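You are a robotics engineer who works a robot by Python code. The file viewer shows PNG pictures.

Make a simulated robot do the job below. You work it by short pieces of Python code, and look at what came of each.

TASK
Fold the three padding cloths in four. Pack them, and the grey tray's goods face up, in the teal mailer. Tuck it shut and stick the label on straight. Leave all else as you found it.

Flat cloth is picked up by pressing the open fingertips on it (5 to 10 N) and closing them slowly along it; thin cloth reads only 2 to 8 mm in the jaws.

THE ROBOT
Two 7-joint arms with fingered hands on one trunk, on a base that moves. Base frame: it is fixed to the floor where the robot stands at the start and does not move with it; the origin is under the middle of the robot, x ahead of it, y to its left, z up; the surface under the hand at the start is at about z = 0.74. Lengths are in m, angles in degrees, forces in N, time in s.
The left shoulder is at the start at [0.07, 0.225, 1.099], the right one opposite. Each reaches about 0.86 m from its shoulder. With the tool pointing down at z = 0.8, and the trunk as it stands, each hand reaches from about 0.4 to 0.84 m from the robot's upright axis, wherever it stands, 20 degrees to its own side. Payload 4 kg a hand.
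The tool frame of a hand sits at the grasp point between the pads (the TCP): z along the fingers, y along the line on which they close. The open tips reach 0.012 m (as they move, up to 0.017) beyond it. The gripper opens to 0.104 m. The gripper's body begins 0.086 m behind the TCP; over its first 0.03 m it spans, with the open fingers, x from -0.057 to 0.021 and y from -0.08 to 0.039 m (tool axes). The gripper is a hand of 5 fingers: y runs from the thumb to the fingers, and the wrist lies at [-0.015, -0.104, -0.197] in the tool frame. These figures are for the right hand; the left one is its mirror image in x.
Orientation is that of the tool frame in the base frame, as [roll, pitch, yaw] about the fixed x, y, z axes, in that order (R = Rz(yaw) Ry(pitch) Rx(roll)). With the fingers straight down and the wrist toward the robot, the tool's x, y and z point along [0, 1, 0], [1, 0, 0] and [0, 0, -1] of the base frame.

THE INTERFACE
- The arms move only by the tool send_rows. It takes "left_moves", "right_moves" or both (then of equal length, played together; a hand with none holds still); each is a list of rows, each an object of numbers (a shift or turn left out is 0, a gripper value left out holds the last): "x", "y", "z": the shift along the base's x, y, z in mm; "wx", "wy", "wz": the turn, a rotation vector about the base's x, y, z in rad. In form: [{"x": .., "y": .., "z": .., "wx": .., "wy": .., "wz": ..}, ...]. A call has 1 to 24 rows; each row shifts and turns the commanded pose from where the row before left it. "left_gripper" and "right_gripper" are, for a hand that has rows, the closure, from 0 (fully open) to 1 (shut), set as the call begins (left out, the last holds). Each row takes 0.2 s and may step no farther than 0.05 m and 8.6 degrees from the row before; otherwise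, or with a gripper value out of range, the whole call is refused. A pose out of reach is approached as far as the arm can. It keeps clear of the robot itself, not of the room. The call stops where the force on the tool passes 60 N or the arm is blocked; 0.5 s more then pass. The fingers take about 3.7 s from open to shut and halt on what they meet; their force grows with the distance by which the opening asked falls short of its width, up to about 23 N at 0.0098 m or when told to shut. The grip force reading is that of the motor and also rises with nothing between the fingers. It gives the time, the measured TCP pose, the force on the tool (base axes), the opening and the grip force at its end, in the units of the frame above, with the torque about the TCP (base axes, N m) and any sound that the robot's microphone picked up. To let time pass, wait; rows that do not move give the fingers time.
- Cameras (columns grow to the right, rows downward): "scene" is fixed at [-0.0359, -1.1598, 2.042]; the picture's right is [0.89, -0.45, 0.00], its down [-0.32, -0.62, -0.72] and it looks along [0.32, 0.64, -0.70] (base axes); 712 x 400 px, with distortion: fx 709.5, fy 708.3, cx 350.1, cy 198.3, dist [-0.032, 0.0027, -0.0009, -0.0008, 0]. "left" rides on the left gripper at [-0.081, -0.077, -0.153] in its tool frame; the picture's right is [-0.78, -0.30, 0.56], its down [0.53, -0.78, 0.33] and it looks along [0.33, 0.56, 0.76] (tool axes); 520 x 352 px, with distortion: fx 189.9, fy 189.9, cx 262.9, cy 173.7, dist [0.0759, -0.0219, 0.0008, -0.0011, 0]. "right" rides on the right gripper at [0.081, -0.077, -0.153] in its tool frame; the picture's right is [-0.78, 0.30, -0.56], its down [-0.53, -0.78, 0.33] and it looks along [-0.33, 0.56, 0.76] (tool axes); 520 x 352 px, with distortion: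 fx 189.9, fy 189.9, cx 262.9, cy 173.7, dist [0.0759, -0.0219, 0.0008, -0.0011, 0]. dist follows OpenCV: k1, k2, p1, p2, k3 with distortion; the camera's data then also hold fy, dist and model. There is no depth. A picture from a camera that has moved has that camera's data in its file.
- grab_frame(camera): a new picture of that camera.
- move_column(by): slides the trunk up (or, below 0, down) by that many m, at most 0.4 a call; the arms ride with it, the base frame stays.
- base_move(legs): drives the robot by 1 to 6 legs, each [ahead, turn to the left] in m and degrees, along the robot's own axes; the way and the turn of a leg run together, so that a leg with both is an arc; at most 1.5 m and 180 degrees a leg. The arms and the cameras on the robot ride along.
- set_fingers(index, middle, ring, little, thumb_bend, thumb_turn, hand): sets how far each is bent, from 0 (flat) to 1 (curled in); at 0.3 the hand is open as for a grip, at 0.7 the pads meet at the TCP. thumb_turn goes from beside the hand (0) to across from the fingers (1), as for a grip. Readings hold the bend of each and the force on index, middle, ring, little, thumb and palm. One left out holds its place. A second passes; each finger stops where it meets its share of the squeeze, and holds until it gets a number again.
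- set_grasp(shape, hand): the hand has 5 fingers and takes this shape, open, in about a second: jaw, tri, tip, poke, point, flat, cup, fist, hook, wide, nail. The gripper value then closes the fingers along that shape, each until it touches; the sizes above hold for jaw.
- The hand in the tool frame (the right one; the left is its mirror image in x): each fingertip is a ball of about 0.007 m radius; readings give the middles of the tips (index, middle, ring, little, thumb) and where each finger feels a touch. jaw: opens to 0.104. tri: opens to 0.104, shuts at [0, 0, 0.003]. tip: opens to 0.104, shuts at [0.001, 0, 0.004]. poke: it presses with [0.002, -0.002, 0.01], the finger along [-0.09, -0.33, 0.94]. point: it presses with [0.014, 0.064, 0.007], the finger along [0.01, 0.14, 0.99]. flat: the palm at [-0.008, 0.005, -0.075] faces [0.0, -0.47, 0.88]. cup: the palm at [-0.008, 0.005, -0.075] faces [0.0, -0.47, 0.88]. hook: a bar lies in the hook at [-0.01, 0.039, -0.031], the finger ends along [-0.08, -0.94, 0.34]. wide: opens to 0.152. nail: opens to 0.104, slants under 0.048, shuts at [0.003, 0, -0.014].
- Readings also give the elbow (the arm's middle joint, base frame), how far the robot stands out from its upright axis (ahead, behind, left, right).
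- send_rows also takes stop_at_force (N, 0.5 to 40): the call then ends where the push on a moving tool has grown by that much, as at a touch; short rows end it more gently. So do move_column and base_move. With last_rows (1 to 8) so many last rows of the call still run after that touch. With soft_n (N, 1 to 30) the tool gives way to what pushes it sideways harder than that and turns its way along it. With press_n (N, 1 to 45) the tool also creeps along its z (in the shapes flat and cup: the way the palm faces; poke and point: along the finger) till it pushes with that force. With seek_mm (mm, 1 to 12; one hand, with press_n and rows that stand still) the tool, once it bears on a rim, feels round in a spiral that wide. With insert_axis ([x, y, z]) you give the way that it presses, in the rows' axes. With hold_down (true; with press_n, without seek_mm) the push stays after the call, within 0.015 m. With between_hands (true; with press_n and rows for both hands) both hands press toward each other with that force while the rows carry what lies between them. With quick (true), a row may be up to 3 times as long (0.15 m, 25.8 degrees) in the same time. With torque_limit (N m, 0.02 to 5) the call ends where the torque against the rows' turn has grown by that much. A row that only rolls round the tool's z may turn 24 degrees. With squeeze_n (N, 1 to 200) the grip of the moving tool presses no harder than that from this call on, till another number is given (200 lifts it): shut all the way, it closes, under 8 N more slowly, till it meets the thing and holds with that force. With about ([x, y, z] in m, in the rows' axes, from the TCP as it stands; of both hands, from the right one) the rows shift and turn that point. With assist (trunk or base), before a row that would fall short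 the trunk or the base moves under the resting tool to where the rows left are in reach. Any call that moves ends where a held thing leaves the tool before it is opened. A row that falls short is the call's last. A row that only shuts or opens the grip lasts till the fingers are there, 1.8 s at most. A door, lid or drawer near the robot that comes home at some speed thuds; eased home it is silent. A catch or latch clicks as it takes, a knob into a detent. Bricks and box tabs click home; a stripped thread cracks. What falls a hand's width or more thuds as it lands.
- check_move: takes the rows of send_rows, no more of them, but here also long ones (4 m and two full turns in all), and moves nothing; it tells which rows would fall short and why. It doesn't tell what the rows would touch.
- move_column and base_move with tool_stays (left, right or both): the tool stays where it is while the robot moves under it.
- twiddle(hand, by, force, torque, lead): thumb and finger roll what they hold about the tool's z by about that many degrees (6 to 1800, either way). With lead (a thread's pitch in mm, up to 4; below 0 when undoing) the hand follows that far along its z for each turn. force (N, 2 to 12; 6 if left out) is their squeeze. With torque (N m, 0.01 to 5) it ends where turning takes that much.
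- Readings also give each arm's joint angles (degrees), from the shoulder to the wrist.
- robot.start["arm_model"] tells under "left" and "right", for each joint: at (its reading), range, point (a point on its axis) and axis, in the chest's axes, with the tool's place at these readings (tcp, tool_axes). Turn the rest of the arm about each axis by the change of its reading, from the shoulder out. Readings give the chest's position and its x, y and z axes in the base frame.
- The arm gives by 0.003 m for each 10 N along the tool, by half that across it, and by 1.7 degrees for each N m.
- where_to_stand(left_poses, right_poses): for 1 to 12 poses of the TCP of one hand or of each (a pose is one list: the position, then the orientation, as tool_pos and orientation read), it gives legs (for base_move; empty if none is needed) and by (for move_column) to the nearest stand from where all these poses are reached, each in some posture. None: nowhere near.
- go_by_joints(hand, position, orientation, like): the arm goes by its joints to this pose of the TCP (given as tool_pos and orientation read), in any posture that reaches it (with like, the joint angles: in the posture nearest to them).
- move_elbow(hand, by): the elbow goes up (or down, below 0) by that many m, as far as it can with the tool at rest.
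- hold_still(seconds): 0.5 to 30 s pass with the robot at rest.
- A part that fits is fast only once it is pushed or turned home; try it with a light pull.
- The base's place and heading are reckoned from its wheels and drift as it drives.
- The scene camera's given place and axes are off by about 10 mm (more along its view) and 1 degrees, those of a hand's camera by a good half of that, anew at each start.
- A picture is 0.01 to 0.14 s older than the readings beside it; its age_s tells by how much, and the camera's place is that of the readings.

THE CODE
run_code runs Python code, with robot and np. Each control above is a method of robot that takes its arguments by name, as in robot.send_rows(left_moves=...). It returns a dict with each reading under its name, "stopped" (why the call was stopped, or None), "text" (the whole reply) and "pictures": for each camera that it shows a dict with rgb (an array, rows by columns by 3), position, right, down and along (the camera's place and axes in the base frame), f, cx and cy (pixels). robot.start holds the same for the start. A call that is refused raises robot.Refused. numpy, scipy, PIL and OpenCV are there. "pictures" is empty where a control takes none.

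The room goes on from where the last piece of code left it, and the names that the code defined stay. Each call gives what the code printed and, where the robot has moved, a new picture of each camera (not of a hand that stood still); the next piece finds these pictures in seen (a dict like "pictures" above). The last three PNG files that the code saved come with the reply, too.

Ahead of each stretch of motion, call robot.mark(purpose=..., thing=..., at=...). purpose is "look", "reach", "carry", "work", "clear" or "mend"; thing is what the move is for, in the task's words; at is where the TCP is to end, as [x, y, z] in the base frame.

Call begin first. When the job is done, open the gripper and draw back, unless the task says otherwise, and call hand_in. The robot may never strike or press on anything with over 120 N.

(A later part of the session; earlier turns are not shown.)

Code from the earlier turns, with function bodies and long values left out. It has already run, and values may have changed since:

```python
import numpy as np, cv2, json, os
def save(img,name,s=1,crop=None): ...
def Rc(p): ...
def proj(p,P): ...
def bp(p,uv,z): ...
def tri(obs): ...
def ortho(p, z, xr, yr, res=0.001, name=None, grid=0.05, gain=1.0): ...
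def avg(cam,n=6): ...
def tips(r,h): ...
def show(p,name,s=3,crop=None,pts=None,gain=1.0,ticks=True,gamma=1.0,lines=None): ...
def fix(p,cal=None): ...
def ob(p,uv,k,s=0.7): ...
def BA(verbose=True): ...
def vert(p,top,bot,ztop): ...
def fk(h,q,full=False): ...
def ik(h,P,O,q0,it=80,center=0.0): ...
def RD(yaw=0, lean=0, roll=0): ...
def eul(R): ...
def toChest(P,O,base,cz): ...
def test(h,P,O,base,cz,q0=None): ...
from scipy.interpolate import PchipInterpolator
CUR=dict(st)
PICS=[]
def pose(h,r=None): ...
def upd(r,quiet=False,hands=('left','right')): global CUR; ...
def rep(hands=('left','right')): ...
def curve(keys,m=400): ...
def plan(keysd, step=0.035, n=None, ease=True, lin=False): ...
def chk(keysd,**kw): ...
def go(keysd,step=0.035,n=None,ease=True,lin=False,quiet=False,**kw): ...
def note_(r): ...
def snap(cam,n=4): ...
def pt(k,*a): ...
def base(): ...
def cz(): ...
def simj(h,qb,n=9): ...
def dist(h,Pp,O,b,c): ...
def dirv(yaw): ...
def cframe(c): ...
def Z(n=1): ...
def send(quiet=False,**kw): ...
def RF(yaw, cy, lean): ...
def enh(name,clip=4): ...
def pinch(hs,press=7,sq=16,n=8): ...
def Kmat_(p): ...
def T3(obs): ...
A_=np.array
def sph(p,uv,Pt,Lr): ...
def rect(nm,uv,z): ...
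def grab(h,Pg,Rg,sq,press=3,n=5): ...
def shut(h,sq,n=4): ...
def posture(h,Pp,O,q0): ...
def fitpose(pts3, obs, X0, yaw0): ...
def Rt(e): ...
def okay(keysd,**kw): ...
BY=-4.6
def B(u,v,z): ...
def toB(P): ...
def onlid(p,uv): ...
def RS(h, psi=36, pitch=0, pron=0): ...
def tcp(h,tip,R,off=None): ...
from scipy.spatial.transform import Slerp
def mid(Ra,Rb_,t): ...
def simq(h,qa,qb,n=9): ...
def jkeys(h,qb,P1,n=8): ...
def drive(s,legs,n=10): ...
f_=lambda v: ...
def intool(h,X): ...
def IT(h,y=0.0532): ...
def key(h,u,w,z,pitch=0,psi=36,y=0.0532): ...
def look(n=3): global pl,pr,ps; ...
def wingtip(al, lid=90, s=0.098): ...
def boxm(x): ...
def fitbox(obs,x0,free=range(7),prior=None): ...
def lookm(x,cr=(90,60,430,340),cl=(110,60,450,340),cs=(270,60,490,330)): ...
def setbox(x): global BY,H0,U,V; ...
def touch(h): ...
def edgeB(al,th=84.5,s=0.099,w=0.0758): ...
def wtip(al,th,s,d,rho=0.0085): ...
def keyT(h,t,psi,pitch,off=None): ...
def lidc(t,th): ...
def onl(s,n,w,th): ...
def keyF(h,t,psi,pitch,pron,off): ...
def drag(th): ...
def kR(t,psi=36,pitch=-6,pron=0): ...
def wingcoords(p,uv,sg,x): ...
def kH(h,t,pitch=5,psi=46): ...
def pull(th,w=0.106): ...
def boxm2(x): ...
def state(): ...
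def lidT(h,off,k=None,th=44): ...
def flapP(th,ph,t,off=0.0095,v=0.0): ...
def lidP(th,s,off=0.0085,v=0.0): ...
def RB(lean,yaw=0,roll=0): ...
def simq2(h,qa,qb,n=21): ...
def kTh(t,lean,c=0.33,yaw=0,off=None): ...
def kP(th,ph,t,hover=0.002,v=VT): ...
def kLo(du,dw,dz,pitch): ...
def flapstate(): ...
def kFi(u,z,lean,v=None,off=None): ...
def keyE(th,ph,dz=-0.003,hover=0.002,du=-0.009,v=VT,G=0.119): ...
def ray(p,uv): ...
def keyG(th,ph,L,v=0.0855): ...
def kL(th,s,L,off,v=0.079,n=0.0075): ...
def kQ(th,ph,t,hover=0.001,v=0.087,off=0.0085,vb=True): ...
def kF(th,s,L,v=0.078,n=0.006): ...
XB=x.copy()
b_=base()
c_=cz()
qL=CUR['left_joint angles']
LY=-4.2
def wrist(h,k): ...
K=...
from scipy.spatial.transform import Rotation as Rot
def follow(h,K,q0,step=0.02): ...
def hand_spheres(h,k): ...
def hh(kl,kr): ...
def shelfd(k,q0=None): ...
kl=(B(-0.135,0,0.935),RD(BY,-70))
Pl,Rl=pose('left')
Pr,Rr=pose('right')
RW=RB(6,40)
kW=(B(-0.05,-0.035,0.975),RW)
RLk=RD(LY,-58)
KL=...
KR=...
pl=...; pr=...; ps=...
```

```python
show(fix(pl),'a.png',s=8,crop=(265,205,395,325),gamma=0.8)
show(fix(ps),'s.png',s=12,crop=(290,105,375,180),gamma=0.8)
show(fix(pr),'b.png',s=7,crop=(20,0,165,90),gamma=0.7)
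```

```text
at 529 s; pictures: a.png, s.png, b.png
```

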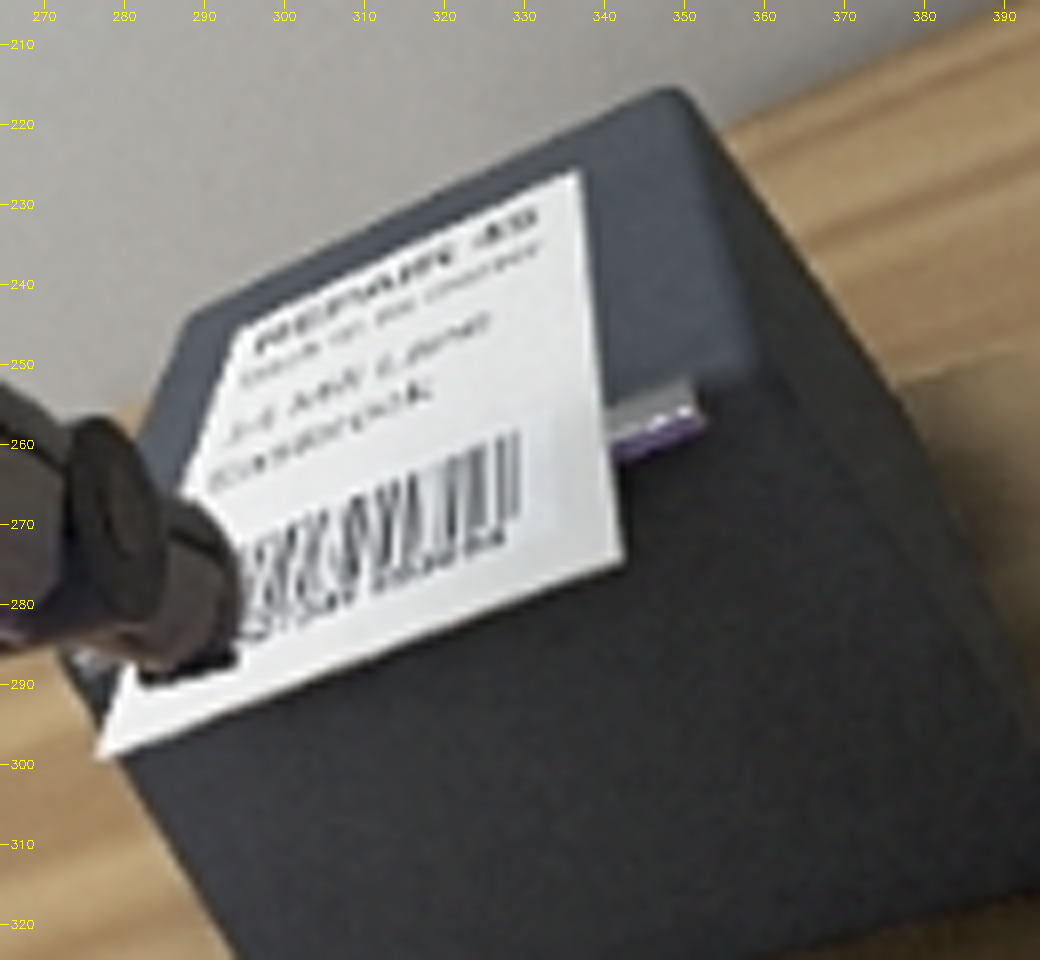

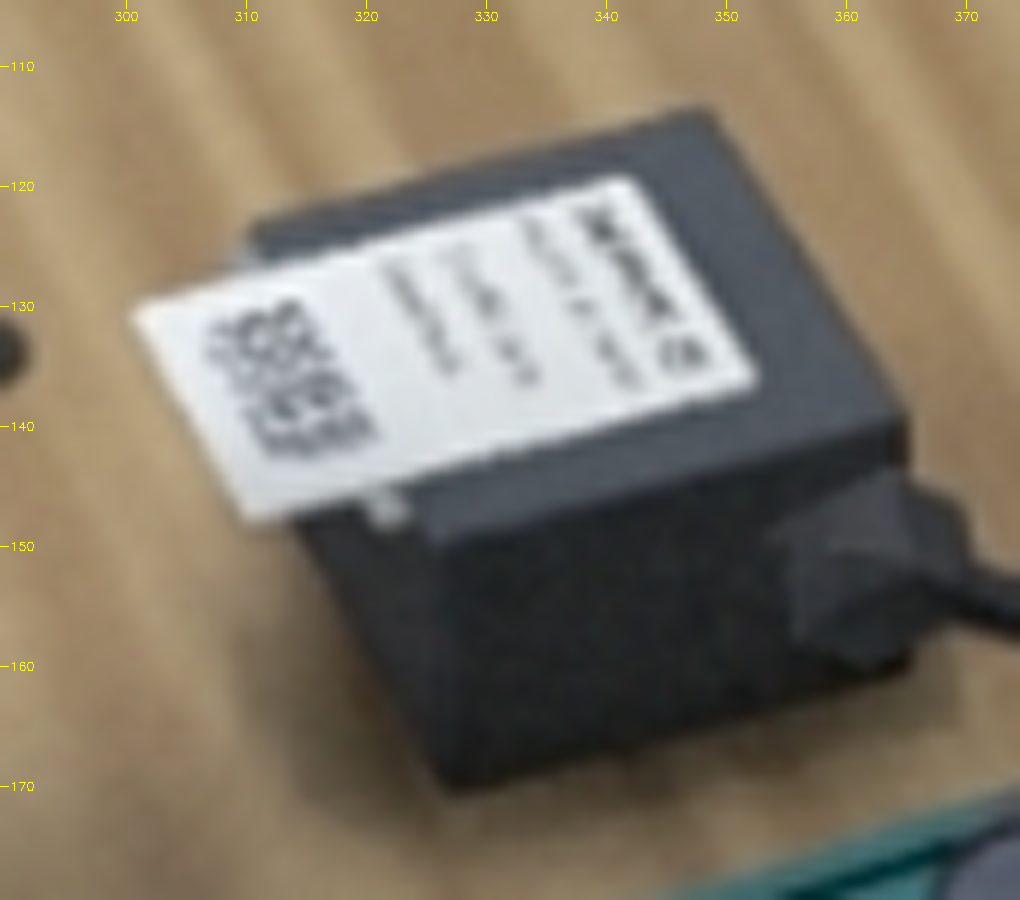

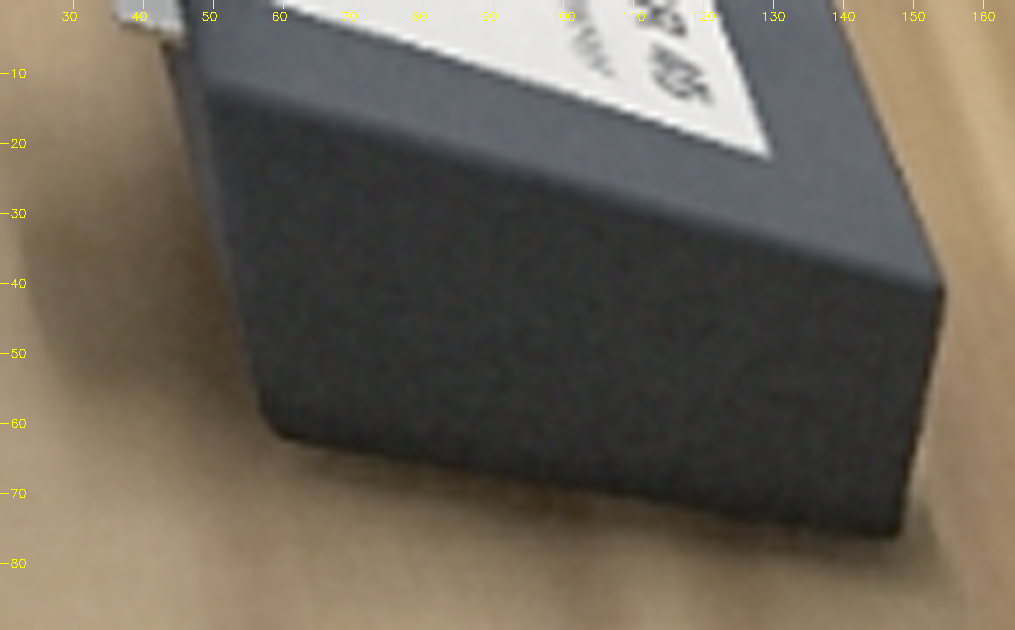

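```python
def px(x,y,s,c): return (c[0]+(x+0.5)/s-0.5,c[1]+(y+0.5)/s-0.5)
a=lambda x,y:px(x,y,8,(265,205)); s_=lambda x,y:px(x,y,12,(290,105)); b=lambda x,y:px(x,y,7,(20,0))
LBo=dict(FLl=[(pl,a(243,326)),(ps,s_(629,174))],FRl=[(pl,a(581,169)),(ps,s_(762,382)),(pr,b(772,158))],NL=[(pl,a(94,761)),(ps,s_(128,311))],NR=[(pl,a(626,562)),(ps,s_(243,523))],
 lip=[(pl,a(697,412)),(ps,s_(380,528)),(pr,b(115,18))],foot=[(ps,s_(450,797)),(pr,b(268,432))])
LB={}
for k,o in LBo.items():
    X,e=T3(o); LB[k]=X; print(k,X,e)
print('hands only',T3([LBo['FRl'][0],LBo['FRl'][2]]),T3([LBo['lip'][0],LBo['lip'][2]]))
for z in(0.887,0.890,0.893):
    c=[bp(fix(pl),[LBo[k][0][1]],z)[0] for k in('FLl','FRl','NR','NL')]
    print(z,np.round(c,4).tolist(),[round(np.linalg.norm(c[i]-c[(i+1)%4]),4) for i in range(4)])
old=[p for p in PICS if p['cam']=='right'][-2]
print(T3([(old,px(128,322,6,(0,10))),LBo['lip'][0]]),T3([(old,px(248,396,6,(0,10))),LBo['lip'][0]]))
```

```text
FLl [0.5762 0.1737 0.8964] [0.0001, 0.0001]
FRl [0.5709 0.0989 0.8949] [0.0008, 0.0007, 0.0003]
NL [0.4611 0.183  0.8957] [0.0012, 0.0012]
NR [0.455  0.108  0.8949] [0.0011, 0.0011]
lip [0.4802 0.0947 0.8935] [0.0013, 0.001, 0.0003]
foot [0.4878 0.0838 0.8229] [0.0006, 0.0006]
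hands only (array([0.5708, 0.0991, 0.8952]), [0.0005, 0.0005]) (array([0.4804, 0.095 , 0.8939]), [0.0008, 0.0008])
0.887 [[0.6039, 0.1833, 0.887], [0.5954, 0.1018, 0.887], [0.4707, 0.1118, 0.887], [0.4786, 0.1943, 0.887]] [np.float64(0.082), np.float64(0.1251), np.float64(0.0829), np.float64(0.1258)]
0.89 [[0.5952, 0.1803, 0.89], [0.5869, 0.1009, 0.89], [0.4655, 0.1107, 0.89], [0.4732, 0.191, 0.89]] [np.float64(0.0798), np.float64(0.1218), np.float64(0.0807), np.float64(0.1225)]
0.893 [[0.5864, 0.1773, 0.893], [0.5784, 0.1001, 0.893], [0.4603, 0.1096, 0.893], [0.4677, 0.1877, 0.893]] [np.float64(0.0777), np.float64(0.1185), np.float64(0.0785), np.float64(0.1192)]
(array([0.4725, 0.096 , 0.901 ]), [0.0027, 0.0027]) (array([0.4819, 0.095 , 0.893 ]), [0.001, 0.001])
at 529 s; pictures: none, as the robot has not moved
```

```python
LY=-4.5; ul=A_([np.cos(np.radians(LY)),np.sin(np.radians(LY)),0]); vl=A_([-ul[1],ul[0],0])
NM=A_([0.4590,0.1458,0.895]); RP=RD(LY,-65)
PP=NM+0.0115*ul+A_([0,0,0.002])
KL=[(PP-0.040*ul+A_([0,0,0.045]),mid(pose('left')[1],RP,0.6)),(PP-0.032*ul+A_([0,0,0.008]),RP),(PP-0.015*ul+A_([0,0,0.001]),RP),(PP,RP)]
if okay({'left':KL},step=0.014):
    robot.mark(purpose='reach',thing='label',at=PP.round(3).tolist())
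    r=go({'left':KL},step=0.014,left_gripper=0.68,squeeze_n=8)
    print(tips(CUR,'left').round(4),CUR['left_fingertips'],wrist('left',pose('left')))
    pl=snap('left'); ps=snap('scene')
    cs=[LB[k] for k in('FLl','FRl','NR','NL','FLl')]
    show(fix(pl),'a.png',s=4,crop=(150,110,400,320),gamma=0.8,lines=[cs]); show(fix(ps),'s.png',s=6,crop=(210,90,380,200),gamma=0.7)
```

```text
10 rows: every row is in reach

t 533.3 stopped None base [-0.0814, -0.1032, -7.9] cz 1.3295 {}
  left [0.4711, 0.1453, 0.898] [114.9, -0.1, 85.5] F [-0.3, 0.4, 2.4] w 0.0323 gf 0.1 ff [0.1, 0.0, 0.0, 0.0, 0.0, 0.1] q [-14.2, 3.4, 14.2, 84.0, -14.0, 33.0, 20.3] el [-0.034, 0.141, 1.006]
  >> left joints allow a turn about the tool's z of: [110.0, -20.0]
[[0.4837 0.1344 0.9182]
 [0.4856 0.1534 0.9183]
 [0.4202 0.1742 0.9146]
 [0.4141 0.1865 0.917 ]
 [0.4636 0.1457 0.8742]] [[-0.0098, 0.024, 0.0037], [0.0092, 0.0242, 0.004], [0.0248, -0.0073, -0.0551], [0.0366, -0.0081, -0.0624], [-0.0002, -0.0248, 0.0032]] [0.25048887 0.17772877 0.88663768]
at 535 s; pictures: scene, left, a.png, s.png
```

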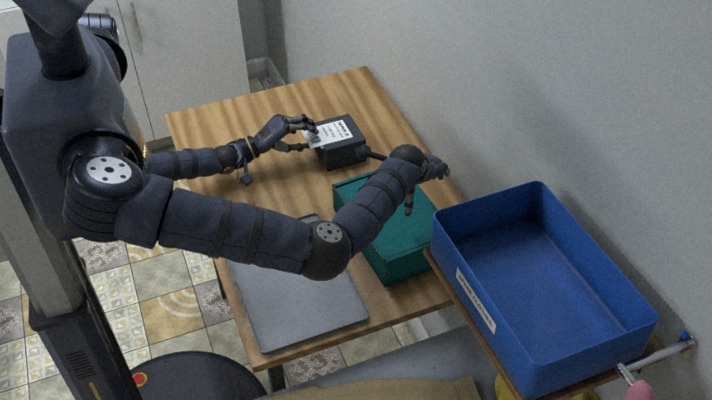

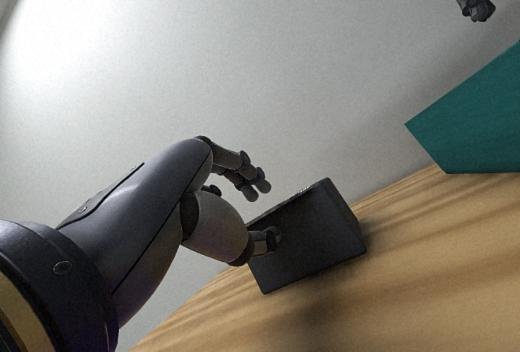

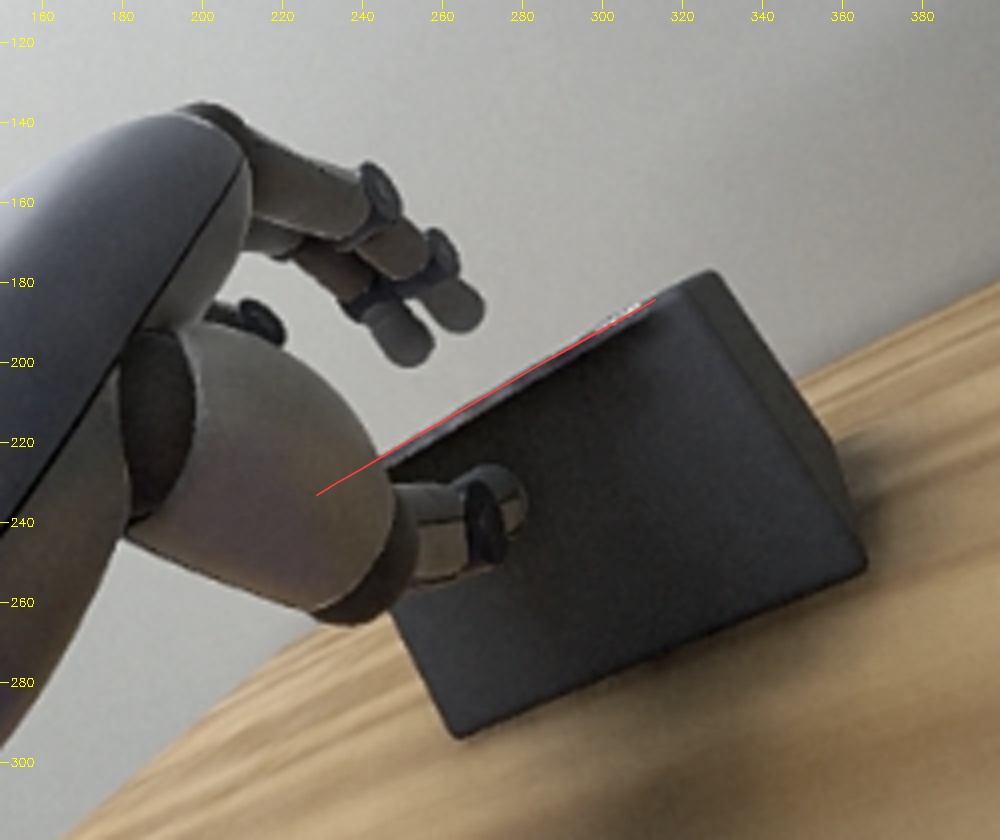

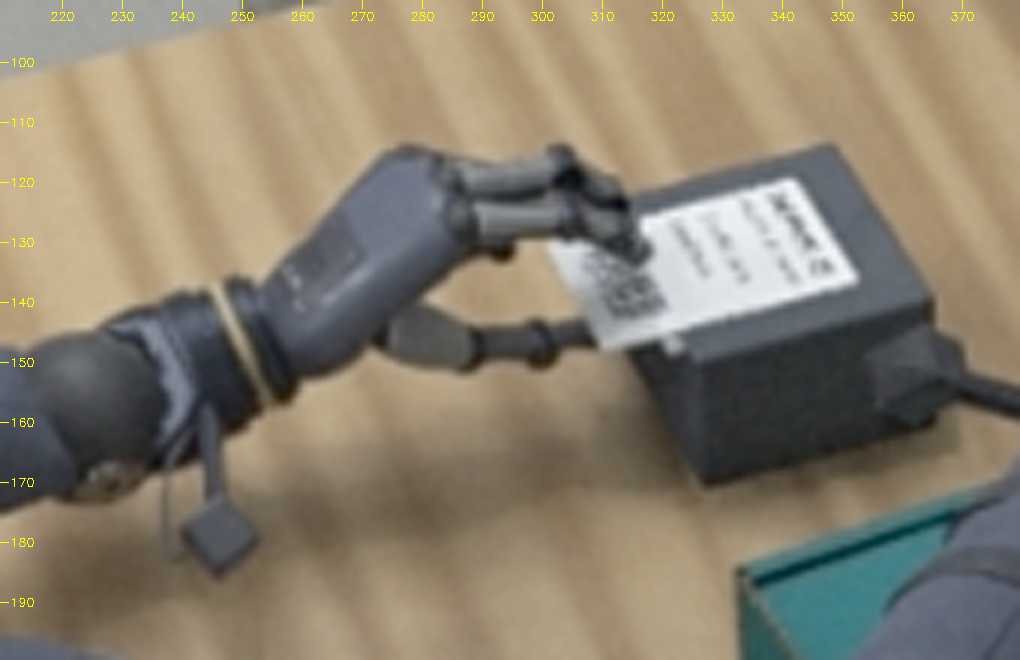

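```python
robot.mark(purpose='reach',thing='label',at=PP.round(3).tolist())
r=send(left_moves=[dict(x=0,y=0,z=-0.7)]+Z(3),left_gripper=1.0,squeeze_n=8)
print(tips(CUR,'left').round(4),CUR['left_fingertips'])
pl=snap('left'); ps=snap('scene')
show(fix(pl),'a.png',s=5,crop=(190,130,380,290),gamma=0.8,lines=[cs]); show(fix(ps),'s.png',s=6,crop=(210,90,380,200),gamma=0.7)
```

```text
t 536.9 stopped None base [-0.0814, -0.1032, -7.9] cz 1.3295 {}
  left [0.4709, 0.1449, 0.8985] [114.7, 0.0, 85.4] F [1.1, 0.8, 4.1] w 0.0 gf 7.9 ff [7.7, 1.8, 0.1, 0.0, 5.6, 0.0] q [-14.1, 3.4, 14.3, 83.8, -14.0, 33.3, 20.3] el [-0.034, 0.14, 1.006]
  >> left_mean force: [1.06, 0.97, 3.78] | left_touch: [[-0.0079, 0.0011, 0.0072], [0.0086, -0.0001, 0.0057], -, -, [0.0002, -0.004, -0.0032]] | right_mean force: [0.69, -0.27, -0.13] | left joints allow a turn about the tool's z of: [110.0, -20.0]
[[0.4763 0.1367 0.902 ]
 [0.4768 0.1536 0.9026]
 [0.415  0.1743 0.9172]
 [0.4106 0.1859 0.9204]
 [0.4704 0.1445 0.8909]] [[-0.0077, 0.0057, 0.004], [0.0091, 0.0059, 0.003], [0.0248, -0.0073, -0.0606], [0.036, -0.0066, -0.0667], [-0.0004, -0.0071, 0.0027]]
at 538 s; pictures: scene, left, a.png, s.png
```

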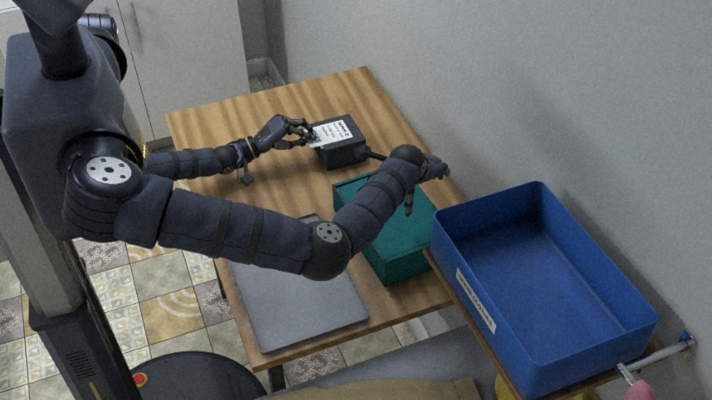

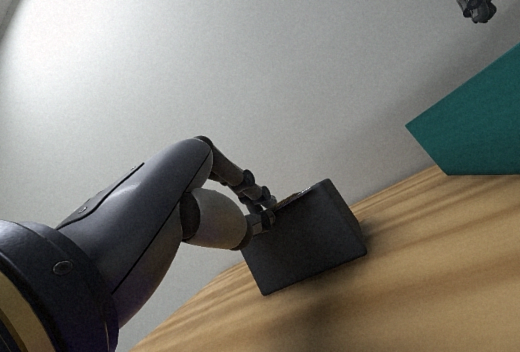

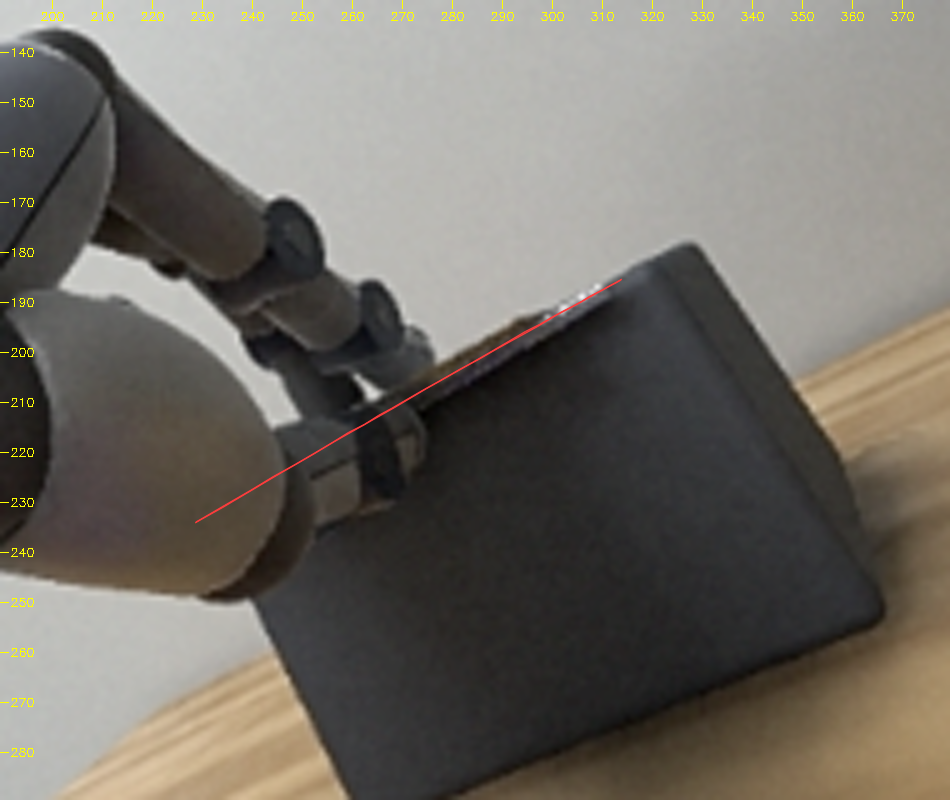

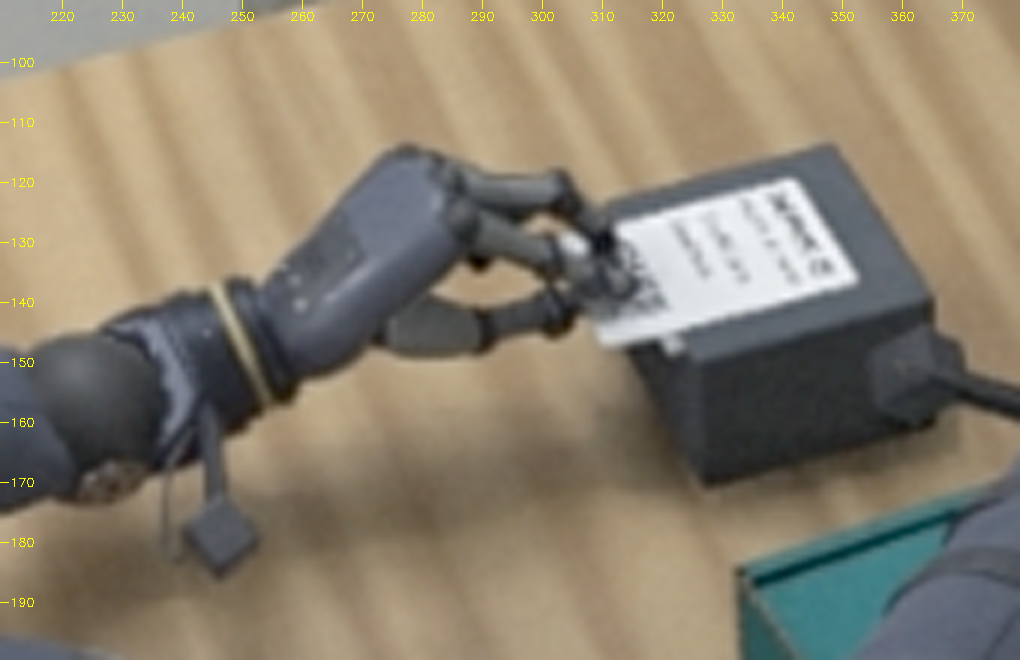

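```python
P,R=pose('left')
K=[(P+0.001*ul+A_([0,0,0.012]),R),(P+0.005*ul+A_([0,0,0.030]),R)]
robot.mark(purpose='work',thing='label',at=K[-1][0].round(3).tolist())
r=go({'left':K},n=6,ease=False,stop_at_force=9)
print(tips(CUR,'left').round(4),CUR['left_fingertips'])
pl=snap('left'); ps=snap('scene'); pr=snap('right')
show(fix(pl),'a.png',s=4,crop=(180,130,420,330),gamma=0.8,lines=[cs]); show(fix(ps),'s.png',s=6,crop=(210,80,380,200),gamma=0.7,lines=[cs]); show(fix(pr),'b.png',s=5,crop=(0,0,170,90),gamma=0.7,lines=[cs])
```

```text
t 539.8 stopped None base [-0.0814, -0.1032, -7.9] cz 1.3294 {}
  left [0.4756, 0.1443, 0.9263] [115.1, -0.1, 85.5] F [1.3, 0.6, 0.8] w 0.0 gf 7.7 ff [4.0, 2.8, 0.0, 0.0, 6.6, 0.1] q [-15.5, 4.2, 13.5, 90.5, -14.0, 27.4, 21.5] el [-0.041, 0.146, 1.007]
  >> left_touch: [[-0.0086, -0.0014, 0.0035], [0.01, 0.0002, 0.0028], -, -, [-0.0008, -0.0009, 0.0036]] | left joints allow a turn about the tool's z of: [110.0, -20.0]
[[0.4796 0.1351 0.9273]
 [0.4822 0.1521 0.9309]
 [0.4166 0.1742 0.9513]
 [0.4122 0.1855 0.9514]
 [0.475  0.1443 0.9192]] [[-0.0089, 0.0029, 0.0039], [0.0083, 0.0067, 0.0035], [0.0252, -0.0034, -0.066], [0.0361, -0.0055, -0.0708], [-0.0001, -0.0067, 0.0025]]
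at 541 s; pictures: scene, left, a.png, s.png, b.png
```

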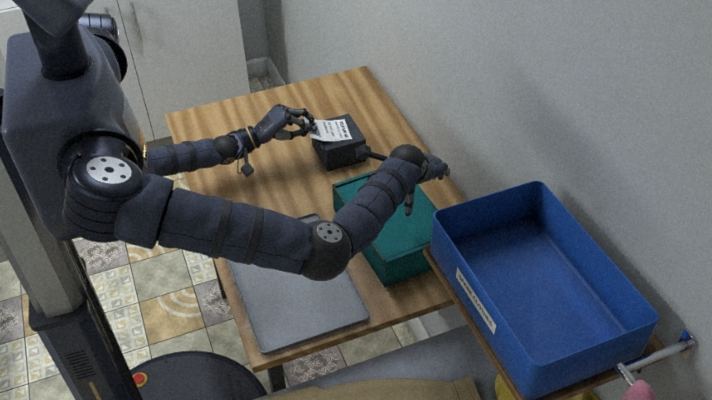

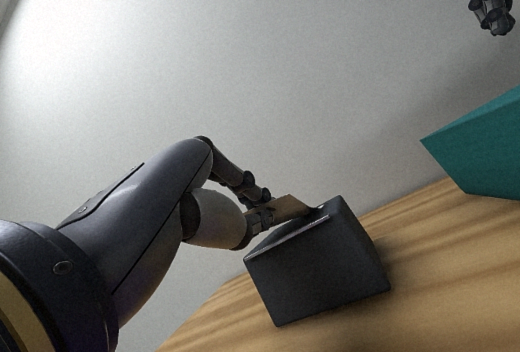

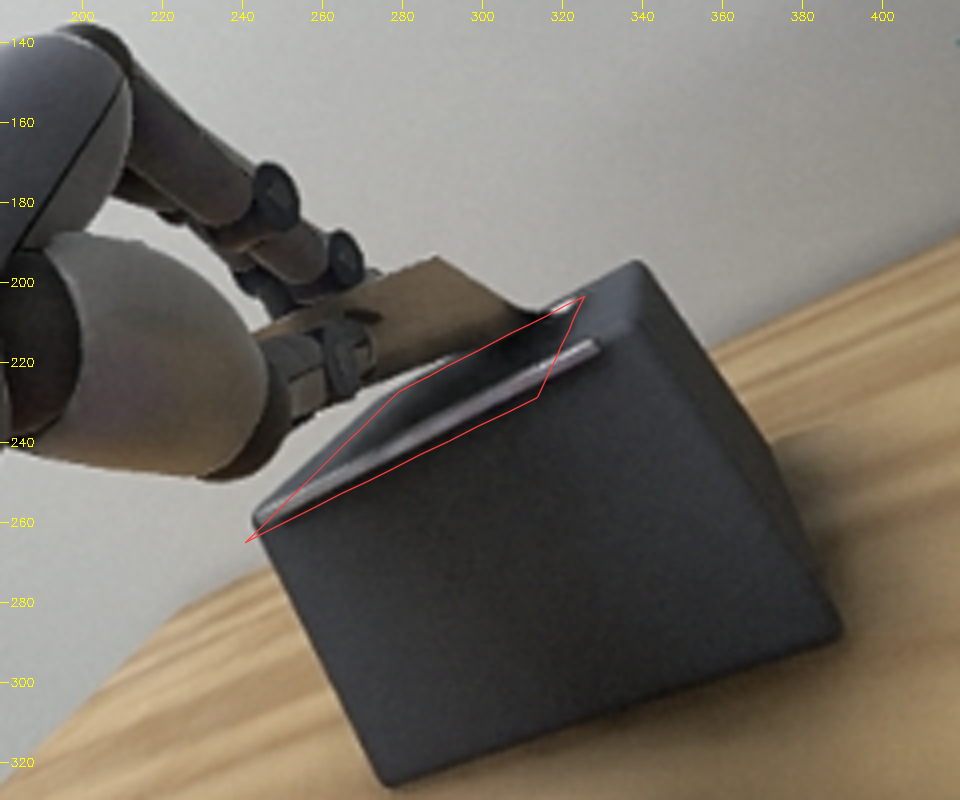

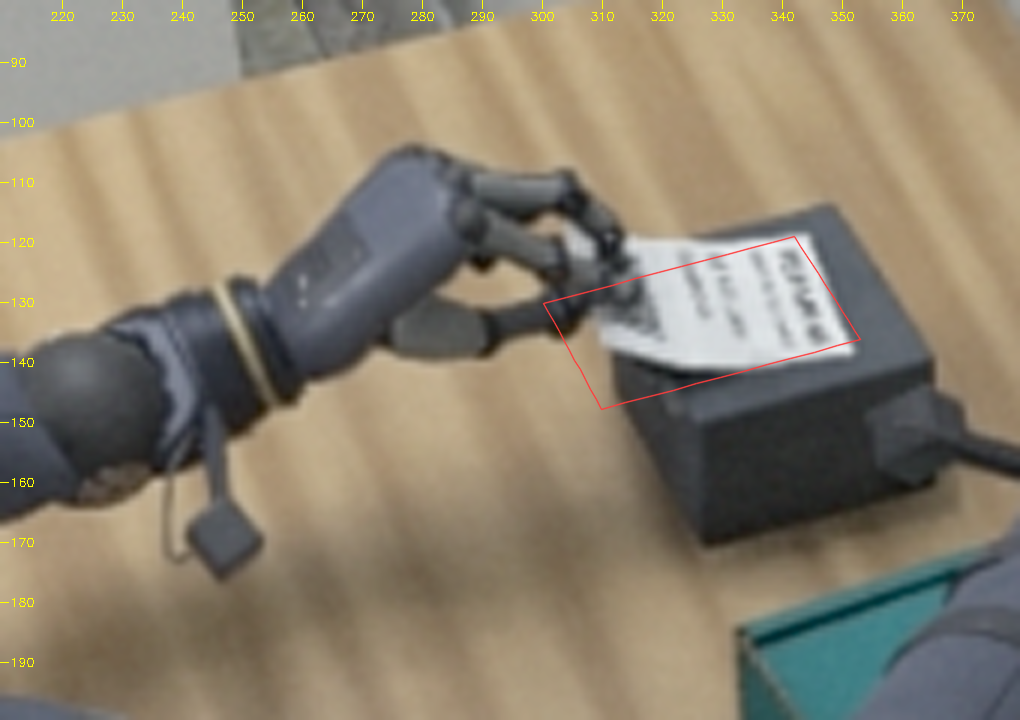

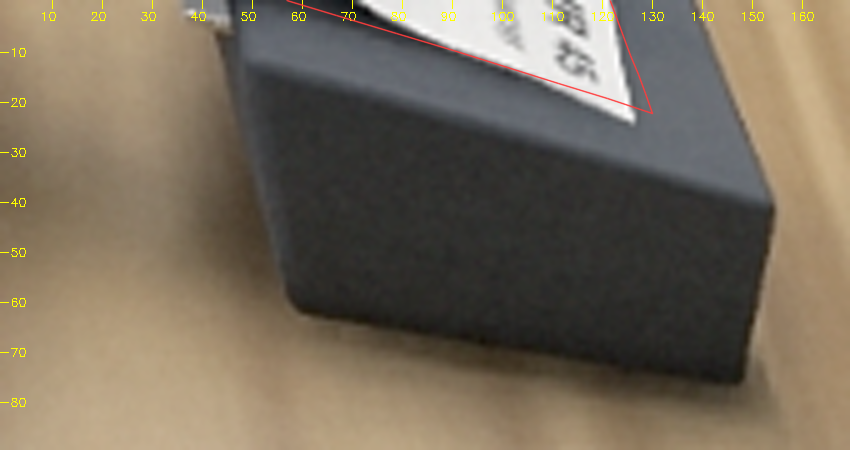

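```python
P,R=pose('left'); RC=RD(0,-70)
K=[(P+A_([0.001,0,0.035]),R),(P+A_([0.002,-0.03,0.072]),mid(R,RC,0.3)),(A_([0.482,0.02,1.005]),mid(R,RC,0.7)),(A_([0.484,-0.075,1.0]),RC)]
print(hh(K[-1],pose('right')))
if okay({'left':K},step=0.025):
    robot.mark(purpose='carry',thing='label',at=B(-0.135,0,0.935).round(3).tolist())
    r=go({'left':K},step=0.025)
    print(tips(CUR,'left').round(4),CUR['left_fingertips'])
    pl=snap('left'); ps=snap('scene'); pr=snap('right')
    show(fix(pl),'a.png',s=4,crop=(180,130,420,330),gamma=0.8); show(fix(ps),'s.png',s=5,crop=(240,100,440,290),gamma=0.7); show(fix(pr),'b.png',s=2,gamma=0.7)
```

```text
(np.float64(0.104), (np.int64(4), np.int64(13)))
12 rows: every row is in reach

t 547.7 stopped None base [-0.0814, -0.1032, -7.9] cz 1.3297 {}
  left [0.4843, -0.075, 1.0004] [110.0, 0.1, 90.1] F [1.5, 1.2, 2.7] w 0.0 gf 8.0 ff [3.7, 2.4, 0.1, 0.1, 6.6, 0.0] q [-2.1, 9.1, -33.9, 94.6, 70.2, 46.3, -69.6] el [0.034, 0.147, 1.002]
  >> left_touch: [[-0.0076, -0.0035, 0.0035], [0.0098, 0.0012, 0.0035], -, -, [-0.001, -0.0021, 0.0031]] | left joints allow a turn about the tool's z of: [250.0, -50.0]
[[ 0.4889 -0.0838  1.0013]
 [ 0.4888 -0.066   1.0048]
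 [ 0.4211 -0.0499  1.0197]
 [ 0.4158 -0.039   1.0194]
 [ 0.4844 -0.0751  0.9932]] [[-0.0088, 0.0024, 0.004], [0.009, 0.0057, 0.0027], [0.0252, -0.0034, -0.066], [0.0361, -0.0055, -0.0708], [-0.0001, -0.0067, 0.0025]]
at 549 s; pictures: scene, left, a.png, s.png, b.png
```

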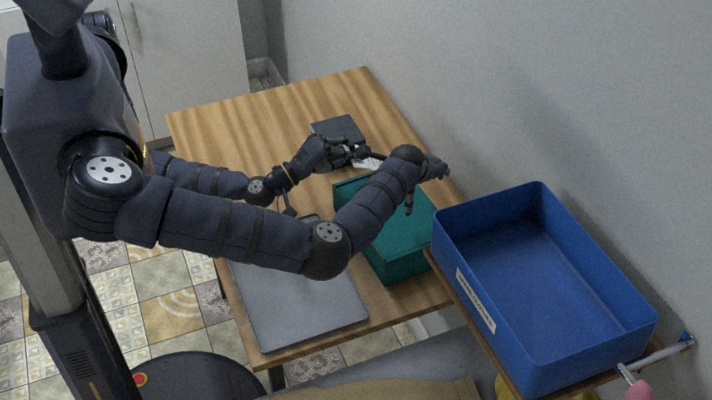

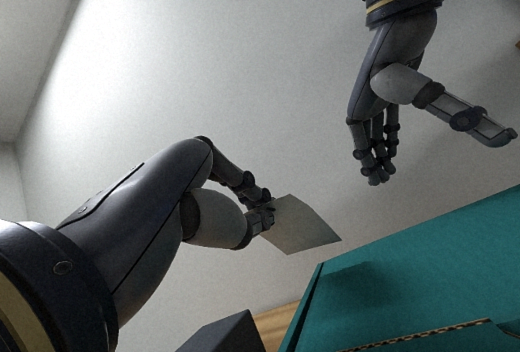

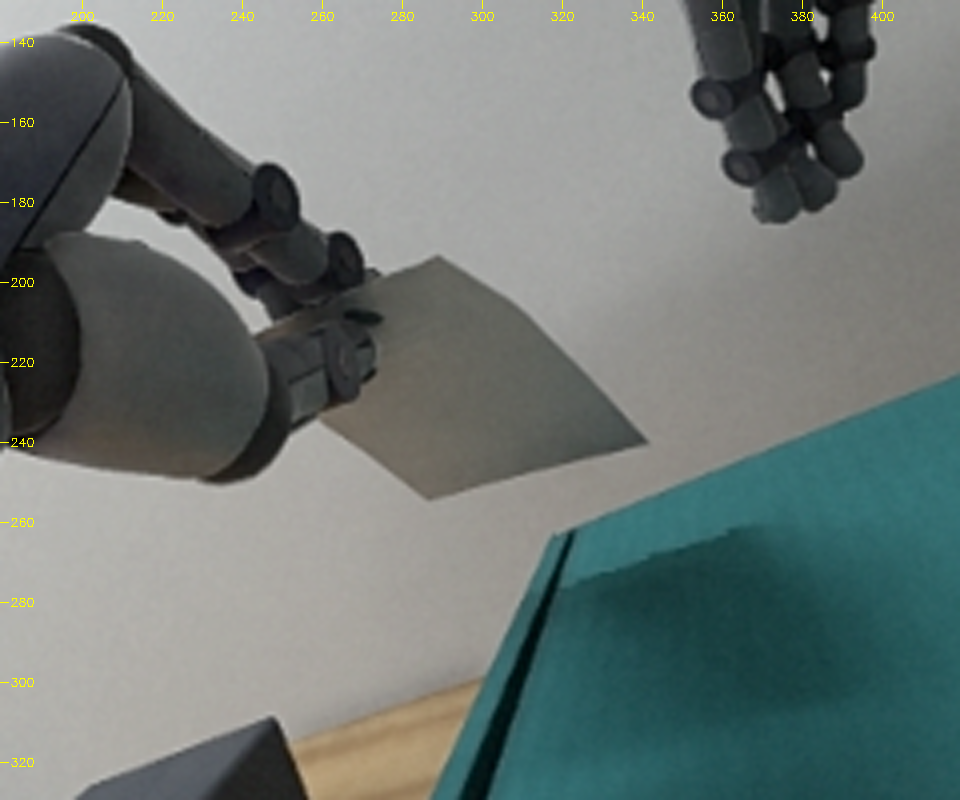

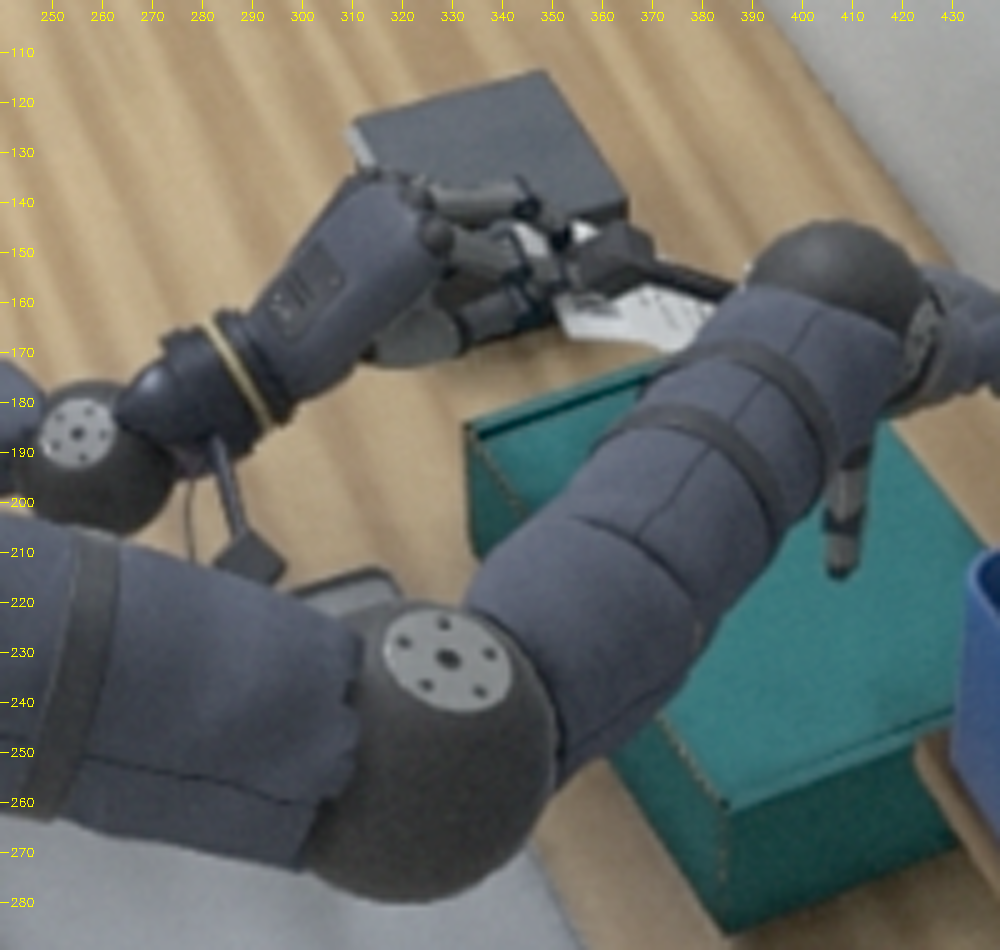

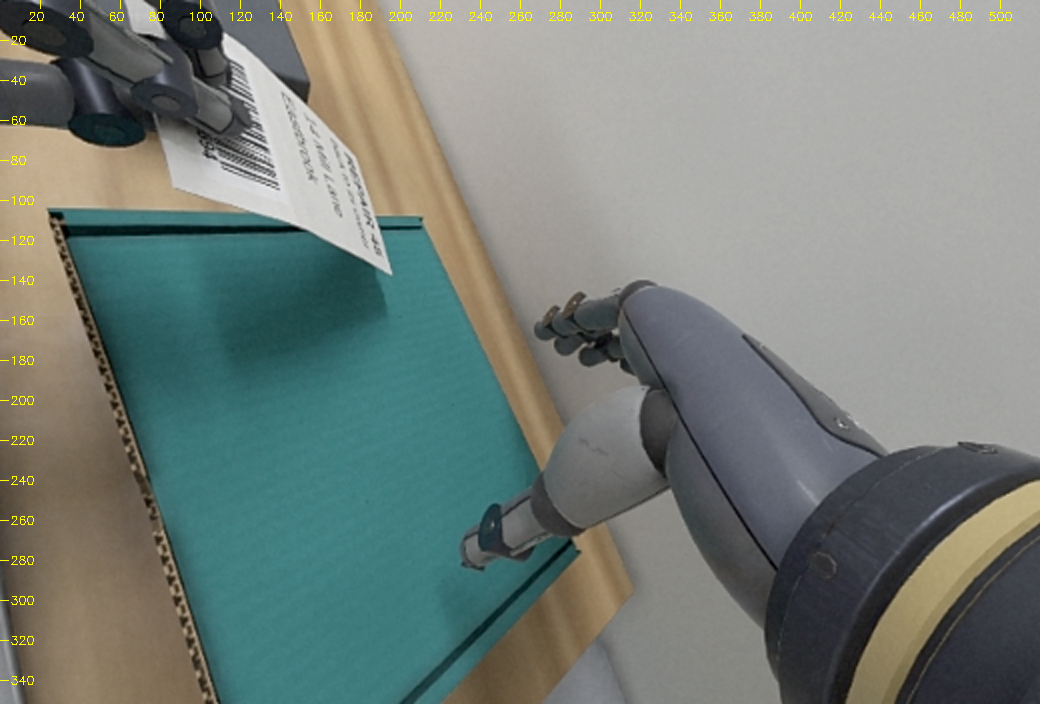

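```python
show(fix(pr),'a.png',s=7,crop=(70,10,220,145),gamma=0.9)
show(fix(pl),'b.png',s=9,crop=(240,180,355,270),gamma=0.7)
show(fix(pr),'s.png',s=3,crop=(10,90,320,352),gamma=0.7,lines=boxm2(np.r_[XB[:3],0,89,88,90])[1][:1])
```

```text
at 549 s; pictures: a.png, b.png, s.png
```

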